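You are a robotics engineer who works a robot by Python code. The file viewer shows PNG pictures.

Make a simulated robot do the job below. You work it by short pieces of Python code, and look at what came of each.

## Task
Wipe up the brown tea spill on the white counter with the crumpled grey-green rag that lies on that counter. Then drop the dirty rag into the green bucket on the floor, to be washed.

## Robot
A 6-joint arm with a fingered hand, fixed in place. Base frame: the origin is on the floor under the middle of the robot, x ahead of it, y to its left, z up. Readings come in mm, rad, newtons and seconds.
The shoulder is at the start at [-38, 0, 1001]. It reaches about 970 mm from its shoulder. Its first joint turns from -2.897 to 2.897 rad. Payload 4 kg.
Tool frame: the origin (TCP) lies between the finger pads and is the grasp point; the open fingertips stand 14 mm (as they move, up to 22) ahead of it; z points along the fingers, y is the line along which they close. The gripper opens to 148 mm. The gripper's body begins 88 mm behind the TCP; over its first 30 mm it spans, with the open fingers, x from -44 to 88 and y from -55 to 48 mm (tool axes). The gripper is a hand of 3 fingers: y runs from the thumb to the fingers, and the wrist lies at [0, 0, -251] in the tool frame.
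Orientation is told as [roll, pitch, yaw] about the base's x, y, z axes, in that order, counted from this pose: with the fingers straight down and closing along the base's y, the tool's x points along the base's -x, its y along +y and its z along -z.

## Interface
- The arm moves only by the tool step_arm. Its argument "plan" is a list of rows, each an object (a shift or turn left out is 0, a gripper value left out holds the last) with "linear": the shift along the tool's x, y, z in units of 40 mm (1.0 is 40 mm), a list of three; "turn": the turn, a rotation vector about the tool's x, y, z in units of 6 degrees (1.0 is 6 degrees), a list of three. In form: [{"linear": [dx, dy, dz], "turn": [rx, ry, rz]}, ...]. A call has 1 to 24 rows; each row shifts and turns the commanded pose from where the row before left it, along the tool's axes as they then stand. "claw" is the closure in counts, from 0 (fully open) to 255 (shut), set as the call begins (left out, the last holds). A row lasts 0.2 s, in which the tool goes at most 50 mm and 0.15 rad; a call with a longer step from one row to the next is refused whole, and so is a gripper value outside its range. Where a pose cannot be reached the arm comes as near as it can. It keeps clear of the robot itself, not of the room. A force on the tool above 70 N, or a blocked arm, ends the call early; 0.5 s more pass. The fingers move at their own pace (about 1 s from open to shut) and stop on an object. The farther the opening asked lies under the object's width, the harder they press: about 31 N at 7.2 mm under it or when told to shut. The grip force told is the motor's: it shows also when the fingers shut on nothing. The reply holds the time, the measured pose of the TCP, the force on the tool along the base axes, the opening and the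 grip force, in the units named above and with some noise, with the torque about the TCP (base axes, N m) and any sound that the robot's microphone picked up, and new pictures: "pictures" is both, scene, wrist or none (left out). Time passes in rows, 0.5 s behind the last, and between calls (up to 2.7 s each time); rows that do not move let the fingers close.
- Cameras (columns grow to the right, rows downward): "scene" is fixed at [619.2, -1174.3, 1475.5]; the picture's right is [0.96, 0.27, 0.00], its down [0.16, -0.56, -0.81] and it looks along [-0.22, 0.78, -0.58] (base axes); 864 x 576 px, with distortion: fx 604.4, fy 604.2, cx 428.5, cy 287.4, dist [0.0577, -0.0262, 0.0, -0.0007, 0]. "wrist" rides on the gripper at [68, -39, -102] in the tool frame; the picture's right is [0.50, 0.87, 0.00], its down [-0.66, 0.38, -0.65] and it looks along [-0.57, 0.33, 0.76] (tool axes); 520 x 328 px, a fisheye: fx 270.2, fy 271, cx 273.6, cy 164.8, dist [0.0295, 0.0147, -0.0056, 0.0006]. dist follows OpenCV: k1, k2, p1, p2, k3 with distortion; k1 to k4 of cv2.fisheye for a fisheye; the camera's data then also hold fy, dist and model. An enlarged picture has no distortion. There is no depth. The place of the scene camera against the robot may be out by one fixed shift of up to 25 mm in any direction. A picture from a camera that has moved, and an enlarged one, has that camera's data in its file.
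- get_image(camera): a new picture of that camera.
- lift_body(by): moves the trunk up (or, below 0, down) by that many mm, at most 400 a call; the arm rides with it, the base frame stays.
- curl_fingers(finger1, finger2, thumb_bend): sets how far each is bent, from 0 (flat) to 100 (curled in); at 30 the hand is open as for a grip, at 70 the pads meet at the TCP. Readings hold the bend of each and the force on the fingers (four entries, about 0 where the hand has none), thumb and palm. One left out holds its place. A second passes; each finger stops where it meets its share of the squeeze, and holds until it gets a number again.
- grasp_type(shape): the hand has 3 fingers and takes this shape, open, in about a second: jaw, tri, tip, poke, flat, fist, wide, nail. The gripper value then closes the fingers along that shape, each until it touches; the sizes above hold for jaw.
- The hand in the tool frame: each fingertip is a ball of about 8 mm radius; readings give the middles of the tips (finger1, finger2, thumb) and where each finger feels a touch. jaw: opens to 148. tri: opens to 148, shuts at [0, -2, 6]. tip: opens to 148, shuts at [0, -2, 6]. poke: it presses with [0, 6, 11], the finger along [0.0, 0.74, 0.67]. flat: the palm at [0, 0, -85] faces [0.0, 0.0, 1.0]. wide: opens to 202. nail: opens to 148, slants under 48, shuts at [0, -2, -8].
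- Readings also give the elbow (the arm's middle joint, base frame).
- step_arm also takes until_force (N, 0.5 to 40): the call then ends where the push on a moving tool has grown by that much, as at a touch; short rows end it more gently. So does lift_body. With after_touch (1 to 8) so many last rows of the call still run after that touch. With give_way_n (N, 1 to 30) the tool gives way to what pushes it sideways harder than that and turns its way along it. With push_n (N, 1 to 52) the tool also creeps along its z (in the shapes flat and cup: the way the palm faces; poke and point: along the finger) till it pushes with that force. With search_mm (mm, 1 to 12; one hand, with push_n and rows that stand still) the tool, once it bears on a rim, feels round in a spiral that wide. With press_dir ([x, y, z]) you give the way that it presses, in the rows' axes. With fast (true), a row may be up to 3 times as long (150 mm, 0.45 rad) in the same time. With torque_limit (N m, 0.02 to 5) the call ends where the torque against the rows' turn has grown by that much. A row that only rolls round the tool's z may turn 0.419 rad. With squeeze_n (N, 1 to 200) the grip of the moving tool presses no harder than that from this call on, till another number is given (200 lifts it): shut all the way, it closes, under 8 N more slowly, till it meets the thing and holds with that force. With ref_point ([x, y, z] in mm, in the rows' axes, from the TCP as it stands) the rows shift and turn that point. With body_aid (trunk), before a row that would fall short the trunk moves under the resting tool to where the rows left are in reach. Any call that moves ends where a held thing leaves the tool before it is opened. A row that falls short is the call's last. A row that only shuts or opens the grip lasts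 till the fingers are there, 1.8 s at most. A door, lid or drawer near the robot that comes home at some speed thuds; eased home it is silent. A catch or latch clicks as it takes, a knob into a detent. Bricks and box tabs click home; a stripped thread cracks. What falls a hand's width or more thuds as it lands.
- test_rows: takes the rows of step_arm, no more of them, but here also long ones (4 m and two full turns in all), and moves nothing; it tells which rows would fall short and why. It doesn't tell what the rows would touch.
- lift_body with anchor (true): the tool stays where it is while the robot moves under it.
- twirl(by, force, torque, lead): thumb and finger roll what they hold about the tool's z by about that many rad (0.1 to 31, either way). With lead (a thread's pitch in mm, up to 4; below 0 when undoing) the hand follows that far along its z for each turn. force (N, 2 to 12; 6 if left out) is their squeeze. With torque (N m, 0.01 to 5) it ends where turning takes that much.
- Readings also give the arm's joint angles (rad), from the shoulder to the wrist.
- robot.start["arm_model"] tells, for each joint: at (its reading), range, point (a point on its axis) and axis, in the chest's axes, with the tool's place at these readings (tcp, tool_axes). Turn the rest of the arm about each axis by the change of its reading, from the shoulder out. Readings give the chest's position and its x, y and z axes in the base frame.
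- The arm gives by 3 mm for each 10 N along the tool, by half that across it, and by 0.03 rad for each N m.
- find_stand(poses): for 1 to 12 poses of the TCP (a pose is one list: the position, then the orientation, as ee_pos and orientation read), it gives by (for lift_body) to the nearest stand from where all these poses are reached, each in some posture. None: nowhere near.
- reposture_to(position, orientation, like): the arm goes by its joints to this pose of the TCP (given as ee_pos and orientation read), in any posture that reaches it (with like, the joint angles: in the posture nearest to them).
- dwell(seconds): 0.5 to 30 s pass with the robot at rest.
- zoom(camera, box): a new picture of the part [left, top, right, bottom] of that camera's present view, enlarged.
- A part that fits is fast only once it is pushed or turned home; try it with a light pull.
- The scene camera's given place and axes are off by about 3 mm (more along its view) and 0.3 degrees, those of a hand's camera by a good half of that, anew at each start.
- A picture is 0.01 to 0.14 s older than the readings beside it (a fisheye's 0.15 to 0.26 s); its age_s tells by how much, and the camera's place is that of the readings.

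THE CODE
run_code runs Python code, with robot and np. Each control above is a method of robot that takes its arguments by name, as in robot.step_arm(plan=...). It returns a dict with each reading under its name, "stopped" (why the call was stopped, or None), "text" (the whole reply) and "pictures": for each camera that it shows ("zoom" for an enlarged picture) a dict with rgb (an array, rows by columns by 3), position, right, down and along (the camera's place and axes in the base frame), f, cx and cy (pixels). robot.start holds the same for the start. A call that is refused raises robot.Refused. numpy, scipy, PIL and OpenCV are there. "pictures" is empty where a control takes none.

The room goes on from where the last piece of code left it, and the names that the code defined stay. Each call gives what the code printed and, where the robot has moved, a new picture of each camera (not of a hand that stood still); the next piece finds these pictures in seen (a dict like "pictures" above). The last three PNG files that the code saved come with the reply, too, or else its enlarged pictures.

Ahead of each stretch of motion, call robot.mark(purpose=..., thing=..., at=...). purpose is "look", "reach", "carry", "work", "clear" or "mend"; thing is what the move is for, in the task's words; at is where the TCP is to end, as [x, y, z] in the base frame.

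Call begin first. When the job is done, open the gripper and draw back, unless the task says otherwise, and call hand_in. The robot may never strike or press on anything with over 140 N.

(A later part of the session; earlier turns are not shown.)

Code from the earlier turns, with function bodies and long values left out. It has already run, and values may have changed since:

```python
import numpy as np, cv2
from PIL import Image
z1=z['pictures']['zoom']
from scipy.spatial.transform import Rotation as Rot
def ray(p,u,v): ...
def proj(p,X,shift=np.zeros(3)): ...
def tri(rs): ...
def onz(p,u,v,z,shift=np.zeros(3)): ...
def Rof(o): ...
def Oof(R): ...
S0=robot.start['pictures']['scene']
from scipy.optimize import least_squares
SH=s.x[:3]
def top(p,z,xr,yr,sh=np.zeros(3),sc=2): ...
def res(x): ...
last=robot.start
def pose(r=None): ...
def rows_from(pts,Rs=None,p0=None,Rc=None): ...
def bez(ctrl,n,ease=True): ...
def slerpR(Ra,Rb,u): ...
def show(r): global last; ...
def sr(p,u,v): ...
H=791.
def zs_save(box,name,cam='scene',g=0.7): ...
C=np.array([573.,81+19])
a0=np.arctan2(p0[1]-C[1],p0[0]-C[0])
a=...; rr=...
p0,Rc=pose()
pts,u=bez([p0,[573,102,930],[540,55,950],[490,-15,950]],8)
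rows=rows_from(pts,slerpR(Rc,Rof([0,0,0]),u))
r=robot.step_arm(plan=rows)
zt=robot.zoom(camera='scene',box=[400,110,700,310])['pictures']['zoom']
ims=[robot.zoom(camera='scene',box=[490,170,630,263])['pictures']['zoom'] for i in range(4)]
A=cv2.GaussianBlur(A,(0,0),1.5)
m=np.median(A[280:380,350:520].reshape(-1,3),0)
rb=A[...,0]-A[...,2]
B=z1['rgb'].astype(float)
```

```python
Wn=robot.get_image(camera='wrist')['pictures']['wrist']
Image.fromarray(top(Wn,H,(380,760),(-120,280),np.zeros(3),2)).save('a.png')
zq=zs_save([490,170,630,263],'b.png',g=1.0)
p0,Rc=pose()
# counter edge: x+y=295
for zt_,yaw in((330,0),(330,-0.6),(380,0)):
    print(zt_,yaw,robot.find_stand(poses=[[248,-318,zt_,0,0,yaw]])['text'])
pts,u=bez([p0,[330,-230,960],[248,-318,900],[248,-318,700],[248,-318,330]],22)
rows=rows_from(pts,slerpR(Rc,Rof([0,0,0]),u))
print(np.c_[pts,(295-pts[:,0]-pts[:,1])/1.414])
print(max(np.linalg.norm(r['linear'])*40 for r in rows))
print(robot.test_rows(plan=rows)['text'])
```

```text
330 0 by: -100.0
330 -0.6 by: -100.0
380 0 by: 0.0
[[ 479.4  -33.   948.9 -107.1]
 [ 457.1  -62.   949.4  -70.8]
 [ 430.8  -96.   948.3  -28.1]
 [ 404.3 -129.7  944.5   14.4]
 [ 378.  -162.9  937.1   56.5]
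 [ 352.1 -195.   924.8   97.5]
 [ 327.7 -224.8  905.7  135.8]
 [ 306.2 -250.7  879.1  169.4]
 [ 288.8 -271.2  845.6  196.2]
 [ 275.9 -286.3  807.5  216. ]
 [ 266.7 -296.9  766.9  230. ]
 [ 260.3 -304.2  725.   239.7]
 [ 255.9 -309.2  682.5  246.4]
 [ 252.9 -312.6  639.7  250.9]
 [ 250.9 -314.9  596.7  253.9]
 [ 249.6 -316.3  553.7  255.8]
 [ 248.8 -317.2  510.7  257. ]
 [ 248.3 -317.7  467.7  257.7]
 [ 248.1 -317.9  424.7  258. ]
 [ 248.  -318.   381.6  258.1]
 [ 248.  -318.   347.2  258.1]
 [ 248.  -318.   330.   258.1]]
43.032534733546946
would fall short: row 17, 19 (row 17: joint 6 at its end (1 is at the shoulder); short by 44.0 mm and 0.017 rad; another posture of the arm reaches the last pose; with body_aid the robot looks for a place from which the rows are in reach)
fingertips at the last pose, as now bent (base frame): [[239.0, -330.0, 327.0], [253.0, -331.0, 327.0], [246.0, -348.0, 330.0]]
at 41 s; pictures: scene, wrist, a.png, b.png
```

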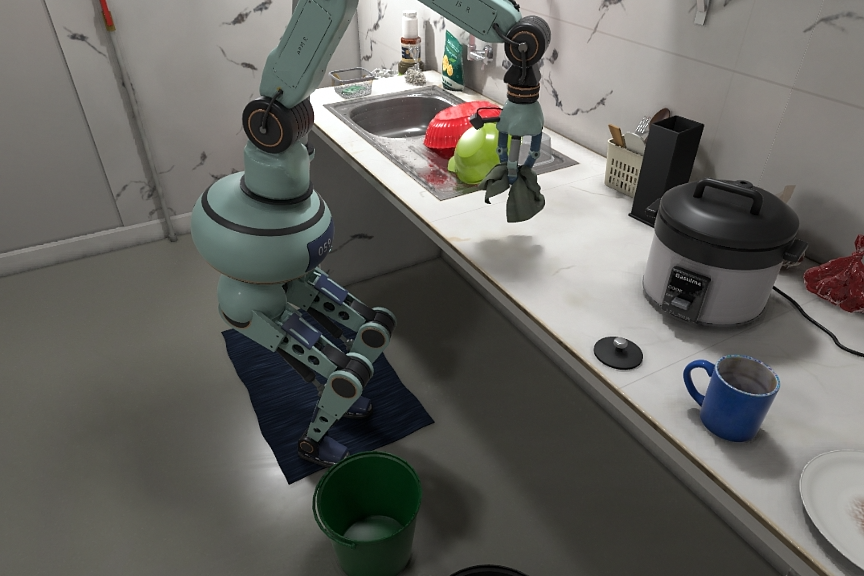

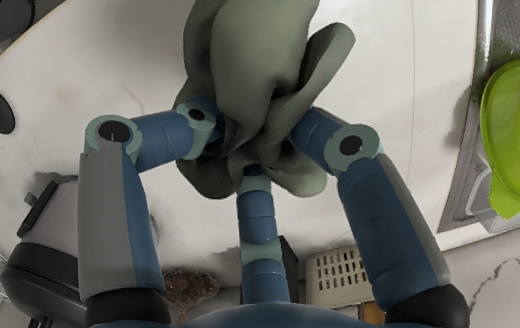

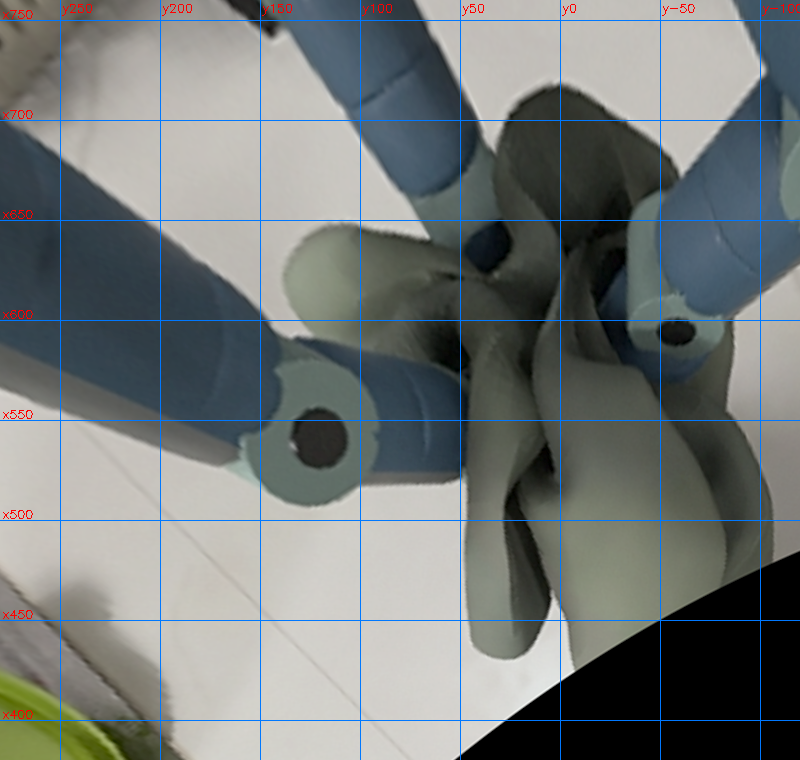

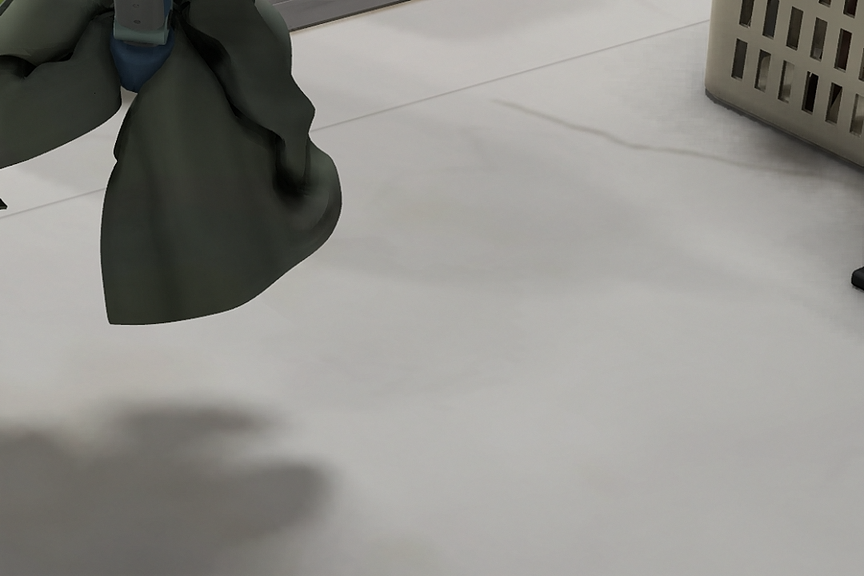

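```python
np.set_printoptions(precision=2,suppress=True,linewidth=160)
AM=robot.start['arm_model']
CP=np.array(last['chest position']);CA=np.array(last['chest axes']).T
def fk(q,dz=0):
    T=np.eye(4);pts=[]
    for i in range(7):
        ax=np.array(AM['axis'][i]);pt=np.array(AM['point'][i])
        pts.append(CP+[0,0,dz]+CA@(T[:3,:3]@pt+T[:3,3]))
        if np.linalg.norm(ax)<.5:continue
        Rr=Rot.from_rotvec(ax/np.linalg.norm(ax)*(q[i]-AM['at'][i])).as_matrix()
        M=np.eye(4);M[:3,:3]=Rr;M[:3,3]=pt-Rr@pt;T=T@M
    p=CP+[0,0,dz]+CA@(T[:3,:3]@np.array(AM['tcp'])+T[:3,3])
    Rt=CA@T[:3,:3]@np.array(AM['tool_axes']).T
    return p,Rt,np.array(pts)
q0=np.array(last['joint angles'])
p,Rt,J=fk(q0);print(p,Oof(Rt),J[3],last['elbow'])
idx=[0,1,3,4,5,6]
def ik(p,R,q,dz=0):
    def f(x):
        qq=q.copy();qq[idx]=x;pp,RR,_=fk(qq,dz)
        return np.r_[pp-p,200*Rot.from_matrix(R.T@RR).as_rotvec()]
    s=least_squares(f,q[idx]);qq=q.copy();qq[idx]=s.x;return qq,s.cost
q=q0.copy()
for pt in pts:
    q,c=ik(pt,Rof([0,0,0]),q);print(pt,q,round(c,2))
```

```text
[490.55 -17.08 947.67] [0. 0. 0.] [ 165.55   -4.55 1318.19] [166.1, -6.2, 1319.6]
[479.39 -33.   948.92] [ 0.07  0.24  0.    1.61  0.02  1.09 -1.65] 0.0
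[457.14 -62.03 949.45] [ 0.14  0.19  0.    1.69  0.03  1.07 -1.72] 0.0
[430.8  -96.03 948.29] [ 0.23  0.15  0.    1.76  0.05  1.04 -1.82] 0.0
[ 404.34 -129.75  944.53] [ 0.32  0.11  0.    1.83  0.07  1.01 -1.92] 0.0
[ 377.96 -162.91  937.15] [ 0.42  0.09  0.    1.89  0.1   0.98 -2.03] 0.0
[ 352.11 -194.96  924.75] [ 0.51  0.09  0.    1.95  0.12  0.93 -2.15] 0.0
[ 327.7  -224.77  905.74] [ 0.6   0.11  0.    1.99  0.15  0.88 -2.26] 0.0
[ 306.16 -250.67  879.11] [ 0.68  0.16  0.    2.03  0.17  0.8  -2.36] 0.0
[ 288.81 -271.23  845.63] [ 0.74  0.22  0.    2.07  0.2   0.71 -2.45] 0.0
[ 275.89 -286.32  807.52] [ 0.77  0.31  0.    2.09  0.24  0.62 -2.53] 0.0
[ 266.71 -296.92  766.86] [ 0.79  0.4   0.    2.1   0.28  0.52 -2.6 ] 0.0
[ 260.3  -304.23  724.96] [ 0.8   0.5   0.    2.1   0.35  0.43 -2.68] 0.0
[ 255.88 -309.23  682.45] [ 0.8   0.61  0.    2.08  0.43  0.34 -2.77] 0.0
[ 252.87 -312.61  639.66] [ 0.8   0.72  0.    2.05  0.55  0.27 -2.89] 0.0
[ 250.86 -314.85  596.73] [ 0.79  0.83  0.    2.    0.7   0.22 -3.04] 0.0
[ 249.56 -316.29  553.75] [ 0.78  0.95  0.    1.94  0.89  0.18 -3.22] 0.0
[ 248.77 -317.16  510.73] [ 0.77  1.06  0.    1.87  1.09  0.16 -3.41] 0.0
[ 248.32 -317.65  467.7 ] [ 0.76  1.17  0.    1.78  1.25  0.14 -3.57] 0.0
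[ 248.1  -317.89  424.67] [ 0.75  1.28  0.    1.68  1.34  0.14 -3.65] 0.0
[ 248.01 -317.98  381.64] [ 0.74  1.4   0.    1.57  1.33  0.14 -3.63] 0.0
[ 248.   -318.    347.21] [ 0.73  1.49  0.    1.46  1.26  0.14 -3.54] 0.0
[ 248. -318.  330.] [ 0.72  1.54  0.    1.4   1.19  0.14 -3.47] 0.0
at 41 s; pictures: none, as the robot has not moved
```

```python
p0,Rc=pose()
BC=np.array([249.,-339.])
def plan_b(zf,tilt,yaw,n=22):
    er=np.array([BC[0]+38,BC[1],0]);er/=np.linalg.norm(er)
    ax=np.cross([0,0,1],er)   # + about this axis swings a down-pointing tool toward the robot
    Rf=Rot.from_rotvec(ax*tilt).as_matrix()@Rof([0,0,yaw])
    pf=np.array([BC[0],BC[1],zf])-Rf@np.array([0,-19,4.])
    pts,u=bez([p0,[335,-225,965],[pf[0],pf[1],900],[pf[0],pf[1],680],pf],n)
    sm=lambda t:np.clip(t,0,1)**2*(3-2*np.clip(t,0,1))
    Rs=[Rot.from_rotvec(ax*tilt*sm((t-0.15)/0.7)).as_matrix()@Rof([0,0,yaw*sm(t/0.55)]) for t in u]
    return pts,Rs
for zf,tilt in((320,0.28),(350,0.28),(380,0.28)):
    pts,Rs=plan_b(zf,tilt,-0.75)
    rows=rows_from(pts,Rs)
    print(zf,tilt,max(np.linalg.norm(r['linear'])*40 for r in rows),max(np.linalg.norm(r['turn'])*np.radians(6) for r in rows),Rs[-1][:,2])
    print(robot.test_rows(plan=rows)['text'])
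    if zf==320:
        q=q0.copy()
        for pt,Rr in zip(pts,Rs):
            q,c=ik(pt,Rr,q);J=fk(q)[2];print(pt,q,round(c,2),J[3],J[5],round((295-J[5][0]-J[5][1])/1.414))
```

```text
320 0.28 43.09735756105388 0.10104186170104859 [-0.18  0.21 -0.96]
every row is in reach
fingertips at the last pose, as now bent (base frame): [[248.0, -330.0, 322.0], [257.0, -340.0, 319.0], [241.0, -348.0, 323.0]]
[479.46 -33.07 949.29] [ 0.07  0.24  0.    1.61  0.02  1.1  -1.64] 0.0 [ 155.62   -8.49 1324.21] [ 479.48  -33.01 1199.98] -107
[457.48 -62.36 950.38] [ 0.14  0.19  0.    1.68  0.03  1.07 -1.7 ] 0.0 [ 139.37  -14.66 1333.12] [ 457.5   -62.3  1201.06] -71
[431.66 -96.85 949.57] [ 0.23  0.15  0.    1.76  0.05  1.04 -1.74] 0.0 [ 123.03  -20.32 1340.97] [ 431.69  -96.79 1200.26] -28
[ 406.   -131.25  945.74] [ 0.32  0.12  0.    1.82  0.07  1.02 -1.77] 0.0 [ 110.72  -25.07 1346.16] [ 406.06 -131.23 1196.43] 14
[ 380.74 -165.22  937.77] [ 0.42  0.1   0.    1.88  0.1   0.99 -1.79] 0.0 [ 104.26  -30.78 1348.38] [ 381.71 -166.27 1188.45] 56
[ 356.42 -198.05  924.22] [ 0.52  0.12  0.    1.91  0.13  0.96 -1.81] 0.0 [ 104.49  -39.68 1347.37] [ 359.39 -201.47 1174.86] 97
[ 333.98 -228.46  903.65] [ 0.61  0.15  0.    1.94  0.15  0.92 -1.83] 0.0 [ 111.06  -53.61 1342.71] [ 339.86 -235.31 1154.17] 135
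[ 314.68 -254.7   875.57] [ 0.68  0.22  0.    1.96  0.18  0.88 -1.83] 0.0 [ 122.76  -73.15 1333.68] [ 324.2  -265.86 1125.83] 167
[ 299.39 -275.57  841.19] [ 0.73  0.3   0.    1.96  0.19  0.83 -1.82] 0.0 [ 137.82  -97.01 1319.7 ] [ 313.08 -291.65 1090.98] 193
[ 288.03 -291.11  802.68] [ 0.76  0.39  0.    1.95  0.21  0.78 -1.8 ] 0.0 [ 154.45 -122.91 1300.62] [ 306.25 -312.54 1051.79] 213
[ 279.88 -302.31  761.9 ] [ 0.78  0.5   0.    1.93  0.23  0.73 -1.8 ] 0.0 [ 171.33 -148.79 1276.66] [ 302.77 -329.25 1010.07] 227
[ 274.13 -310.23  719.94] [ 0.79  0.6   0.    1.89  0.24  0.69 -1.82] 0.0 [ 187.45 -173.16 1248.3 ] [ 301.66 -342.67  966.99] 238
[ 270.1  -315.78  677.4 ] [ 0.79  0.71  0.    1.84  0.25  0.66 -1.84] 0.0 [ 202.13 -195.07 1216.14] [ 302.07 -353.46  923.16] 245
[ 267.32 -319.62  634.56] [ 0.79  0.83  0.    1.78  0.26  0.63 -1.85] 0.0 [ 214.81 -213.92 1180.86] [ 303.34 -362.08  878.99] 250
[ 265.45 -322.22  591.59] [ 0.79  0.94  0.    1.71  0.27  0.62 -1.86] 0.0 [ 225.12 -229.38 1143.13] [ 304.94 -368.78  834.72] 254
[ 264.22 -323.92  548.54] [ 0.78  1.05  0.    1.63  0.28  0.61 -1.87] 0.0 [ 232.77 -241.32 1103.56] [ 306.45 -373.71  790.58] 256
[ 263.47 -324.97  505.46] [ 0.77  1.16  0.    1.54  0.29  0.6  -1.87] 0.0 [ 237.56 -249.71 1062.69] [ 307.52 -376.92  746.72] 258
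[ 263.03 -325.58  462.37] [ 0.76  1.27  0.    1.44  0.29  0.59 -1.86] 0.0 [ 239.31 -254.58 1020.92] [ 307.84 -378.41  703.3 ] 259
[ 262.82 -325.88  419.28] [ 0.75  1.39  0.    1.32  0.3   0.59 -1.86] 0.0 [ 237.74 -256.03  977.96] [ 307.63 -378.72  660.2 ] 259
[ 262.74 -325.99  376.18] [ 0.74  1.51  0.    1.18  0.29  0.61 -1.84] 0.0 [ 232.11 -253.98  932.75] [ 307.55 -378.83  617.1 ] 259
[ 262.72 -326.01  341.7 ] [ 0.74  1.61  0.    1.05  0.28  0.63 -1.82] 0.0 [ 223.81 -249.37  894.29] [ 307.54 -378.85  582.62] 259
[ 262.72 -326.01  324.46] [ 0.73  1.67  0.    0.97  0.28  0.65 -1.81] 0.0 [ 217.99 -245.84  873.93] [ 307.54 -378.85  565.38] 259
350 0.28 41.67340570007915 0.10104186170104859 [-0.18  0.21 -0.96]
every row is in reach
fingertips at the last pose, as now bent (base frame): [[248.0, -329.0, 352.0], [258.0, -339.0, 349.0], [241.0, -347.0, 353.0]]
380 0.28 40.25068856078597 0.10104186170104859 [-0.18  0.21 -0.96]
every row is in reach
fingertips at the last pose, as now bent (base frame): [[248.0, -329.0, 382.0], [258.0, -339.0, 378.0], [242.0, -348.0, 383.0]]
at 46 s; pictures: scene, wrist
```

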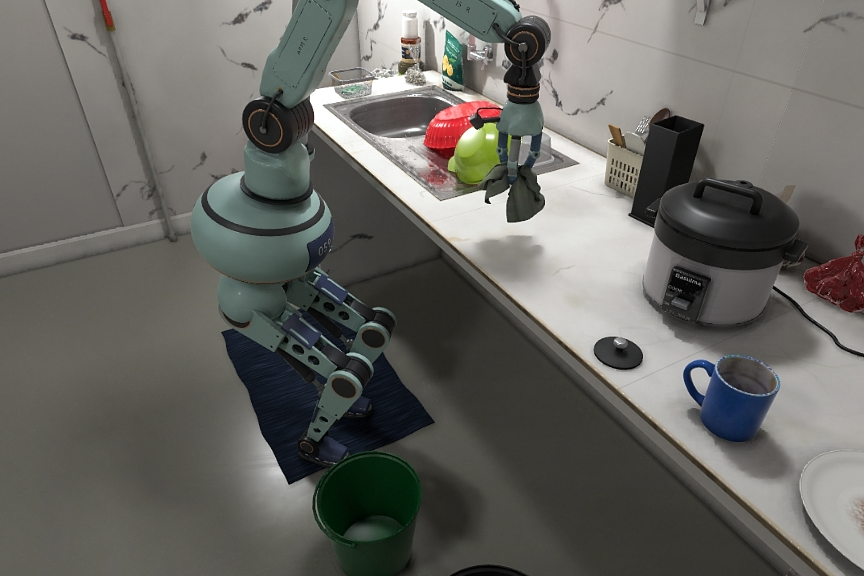

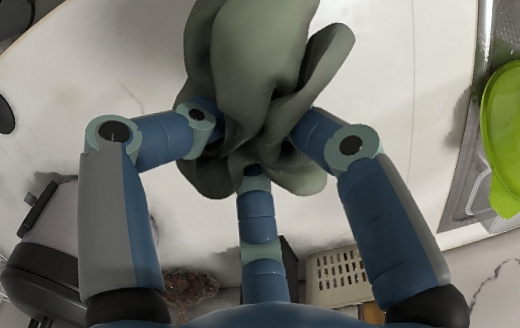

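```python
pts,Rs=plan_b(320,0.28,-0.75)
rows=rows_from(pts,Rs)
robot.mark(purpose='carry',thing='dirty rag to the green bucket',at=[float(a) for a in pts[-1]])
r=robot.step_arm(plan=rows);show(r)
za_=zs_save([250,380,520,560],'a.png',g=0.7)
zb_=zs_save([420,160,640,306],'b.png',g=1.0)
```

```text
{'stopped': None, 'time_s': 50.8, 'ee_pos': [259.9, -326.0, 324.2], 'orientation': [0.03, 0.278, -0.748], 'ft_force': [0.4, -0.4, -0.6], 'ft_torque': [-0.03, -0.04, 0.04], 'grip_width': 19.9, 'finger_force': 31.0, 'shape': 'jaw', 'bend': [72.0, 72.0, 56.0], 'finger forces': [0.0, 0.0, 0.0, 0.0, 0.0, 0.0], 'fingertips': [[8.3, -9.7, 5.3], [-6.6, -9.3, 5.3], [0.2, -27.8, 1.9]], 'joint angles': [0.731, 1.663, 0.0, 0.984, 0.276, 0.642, -1.805], 'elbow': [217.0, -251.1, 874.9], "joints allow a turn about the tool's z of": [4.712, -1.222], 'trunk travel left (down, up)': [-150.0, 167.0], 'chest position': [-66.2, 0.4, 1006.7]}
at 52 s; pictures: scene, wrist, a.png, b.png
```

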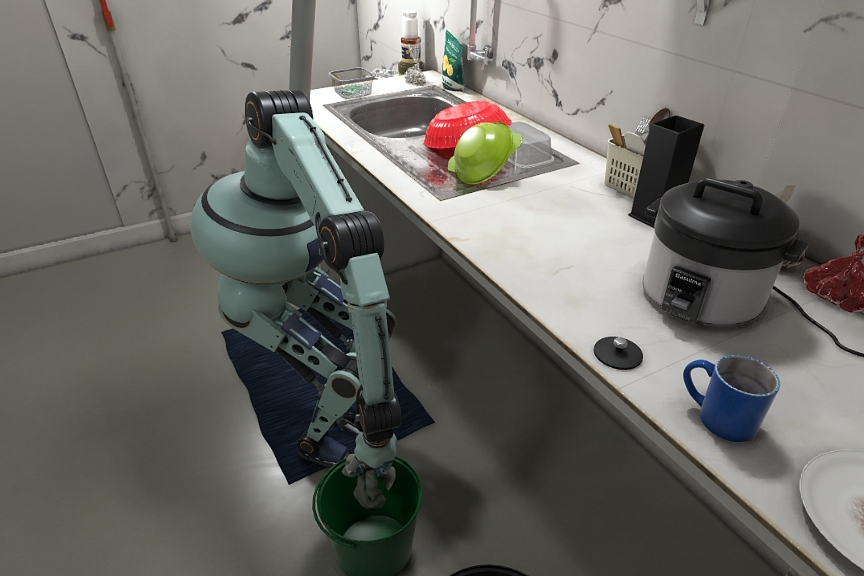

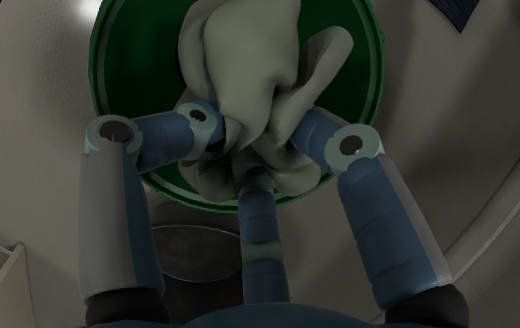

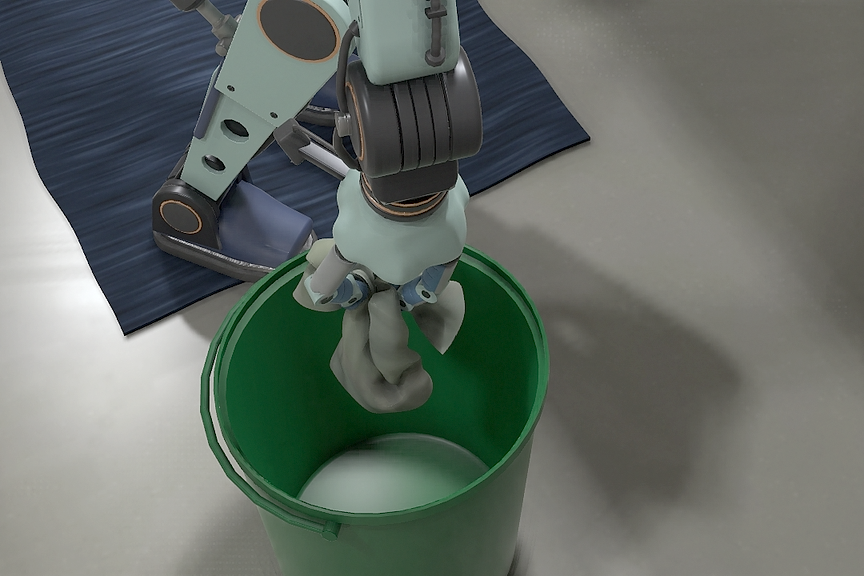

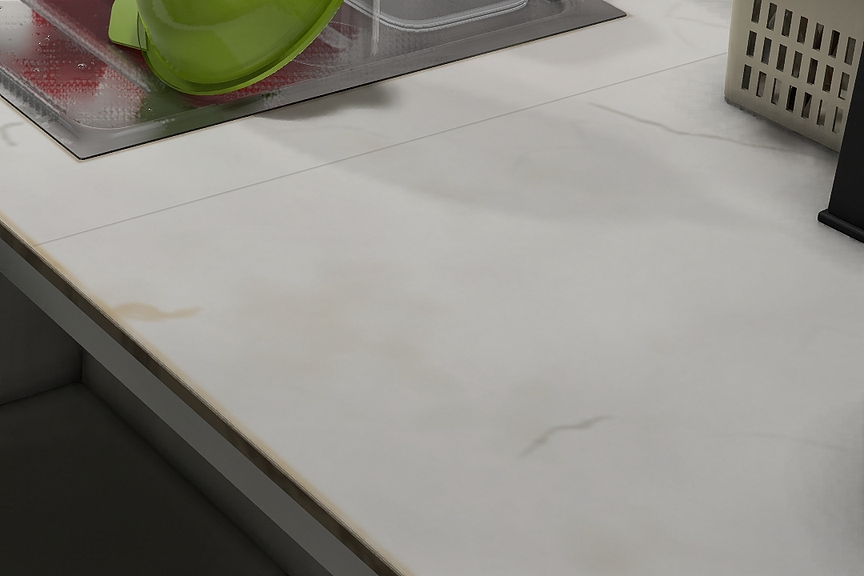

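```python
robot.mark(purpose='clear',thing='dirty rag into the green bucket',at=last['ee_pos'])
r=robot.step_arm(plan=[{'linear':[0,0,0]}]*5,claw=0);show(r)
za_=zs_save([250,400,514,576],'a.png',g=0.7)
```

```text
{'stopped': None, 'time_s': 53.8, 'ee_pos': [261.7, -328.3, 325.9], 'orientation': [0.03, 0.271, -0.748], 'ft_force': [0.8, -1.0, 0.0], 'mean force': [0.18, 0.03, -0.14], 'ft_torque': [0.02, 0.02, -0.03], 'grip_width': 146.9, 'finger_force': 0.1, 'shape': 'jaw', 'bend': [30.0, 30.0, 30.0], 'finger forces': [0.0, 0.0, 0.0, 0.1, 0.0, 0.0], 'fingertips': [[71.1, 41.2, 6.1], [-70.9, 41.2, 6.0], [-0.8, -81.8, 6.1]], 'joint angles': [0.731, 1.66, 0.0, 0.99, 0.278, 0.637, -1.805], 'elbow': [217.2, -245.4, 877.7], "joints allow a turn about the tool's z of": [4.712, -1.222], 'trunk travel left (down, up)': [-150.0, 167.0], 'chest position': [-66.2, 0.4, 1006.7]}
at 54 s; pictures: scene, wrist, a.png
```

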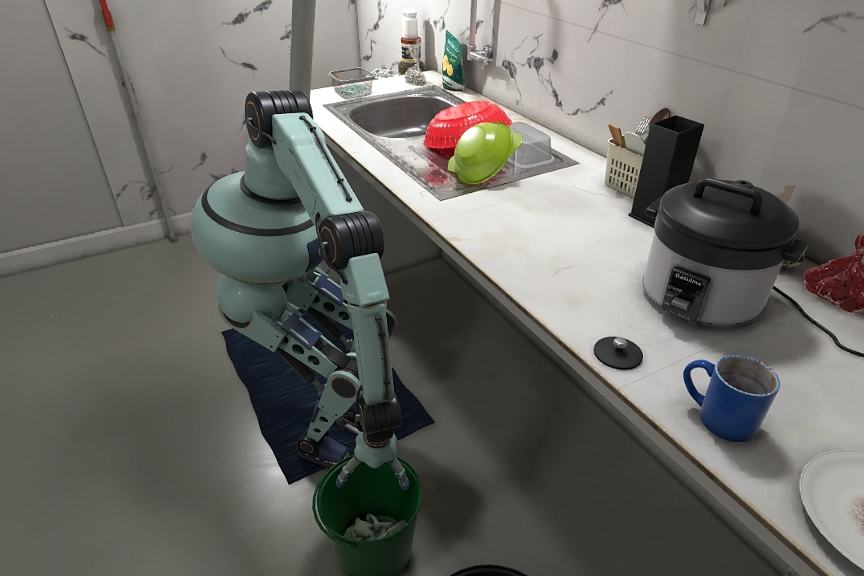

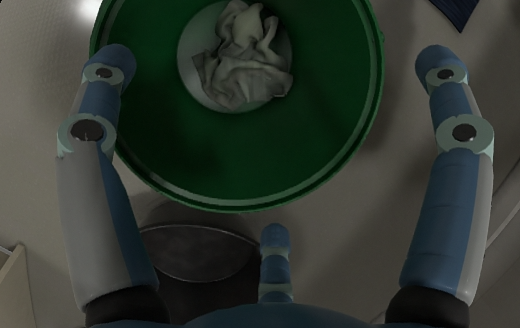

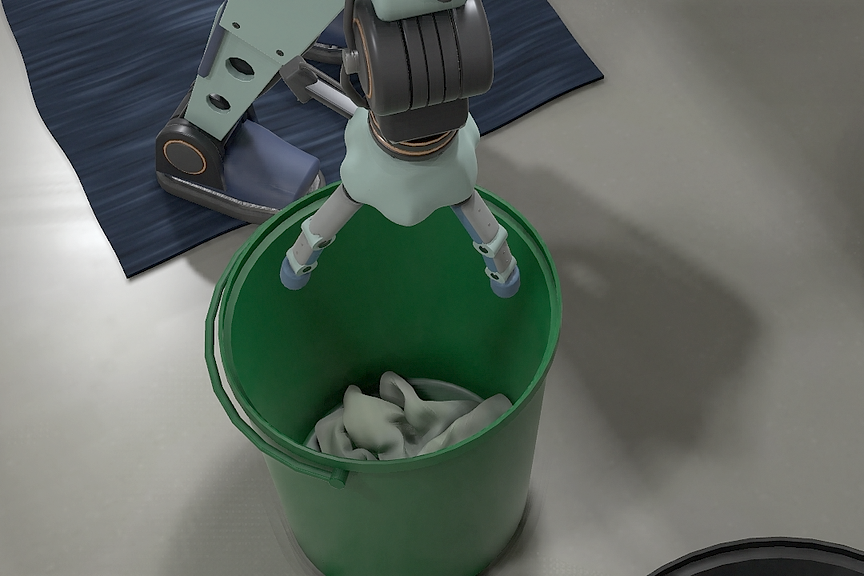

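```python
p0,Rc=pose()
pe=p0+[3,-3,230]
pts,u=bez([p0,pe],7)
robot.mark(purpose='clear',thing='green bucket',at=[float(a) for a in pe])
r=robot.step_arm(plan=rows_from(pts));show(r)
Sn=robot.get_image(camera='scene')['pictures']['scene']
d=np.abs(cv2.GaussianBlur(Sn['rgb'].astype(float),(0,0),1)-cv2.GaussianBlur(S0['rgb'].astype(float),(0,0),1)).max(2)
Image.fromarray(np.clip(d*4,0,255).astype(np.uint8)).save('a.png')
zb_=zs_save([470,165,640,278],'b.png',g=1.0)
```

```text
{'stopped': None, 'time_s': 55.6, 'ee_pos': [262.3, -332.4, 554.4], 'orientation': [0.029, 0.271, -0.751], 'ft_force': [0.6, 0.7, 0.8], 'ft_torque': [-0.01, 0.0, 0.01], 'grip_width': 146.8, 'finger_force': 0.1, 'shape': 'jaw', 'bend': [30.0, 30.0, 30.0], 'finger forces': [0.1, 0.0, 0.0, 0.0, 0.0, 0.0], 'fingertips': [[71.1, 41.2, 6.1], [-70.9, 41.2, 6.0], [-0.8, -81.8, 6.1]], 'joint angles': [0.792, 1.044, 0.0, 1.611, 0.264, 0.639, -1.852], 'elbow': [227.3, -241.8, 1106.5], "joints allow a turn about the tool's z of": [4.887, -1.047], 'trunk travel left (down, up)': [-150.0, 167.0], 'chest position': [-66.3, 0.5, 1006.7]}
at 56 s; pictures: scene, wrist, a.png, b.png
```

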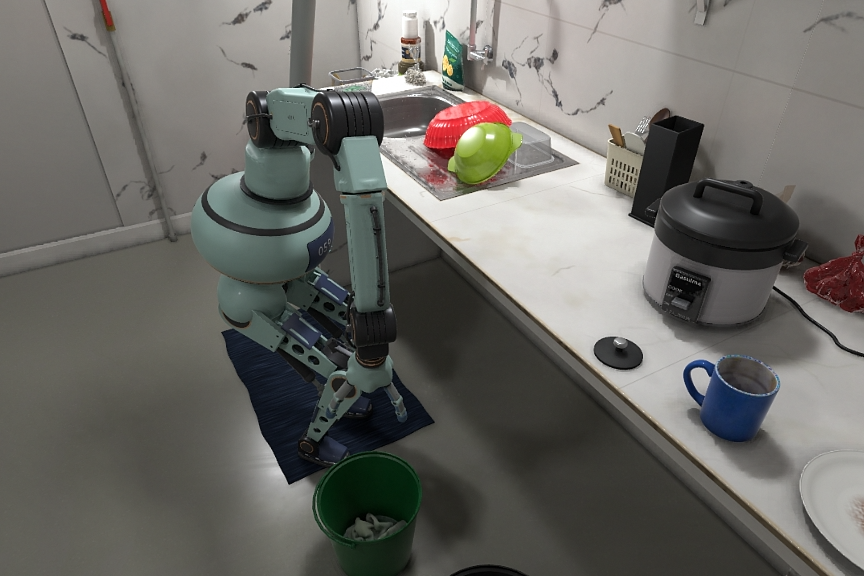

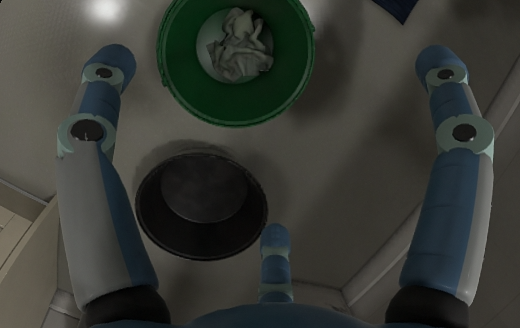

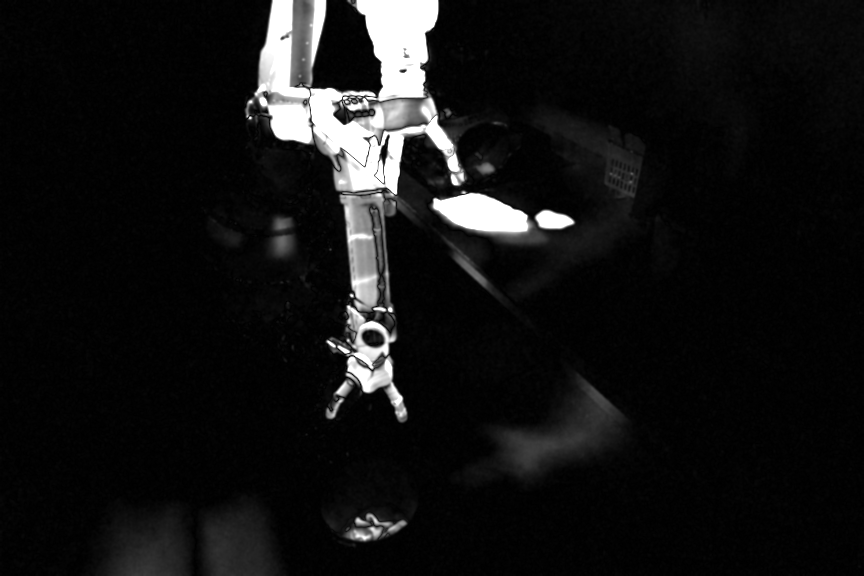

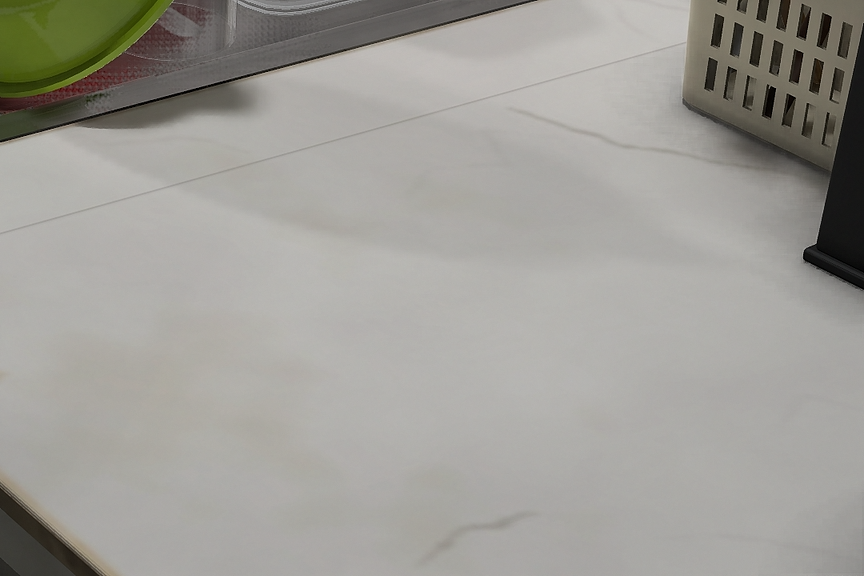

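Request:
hand_in()

```text
Handed in.
```

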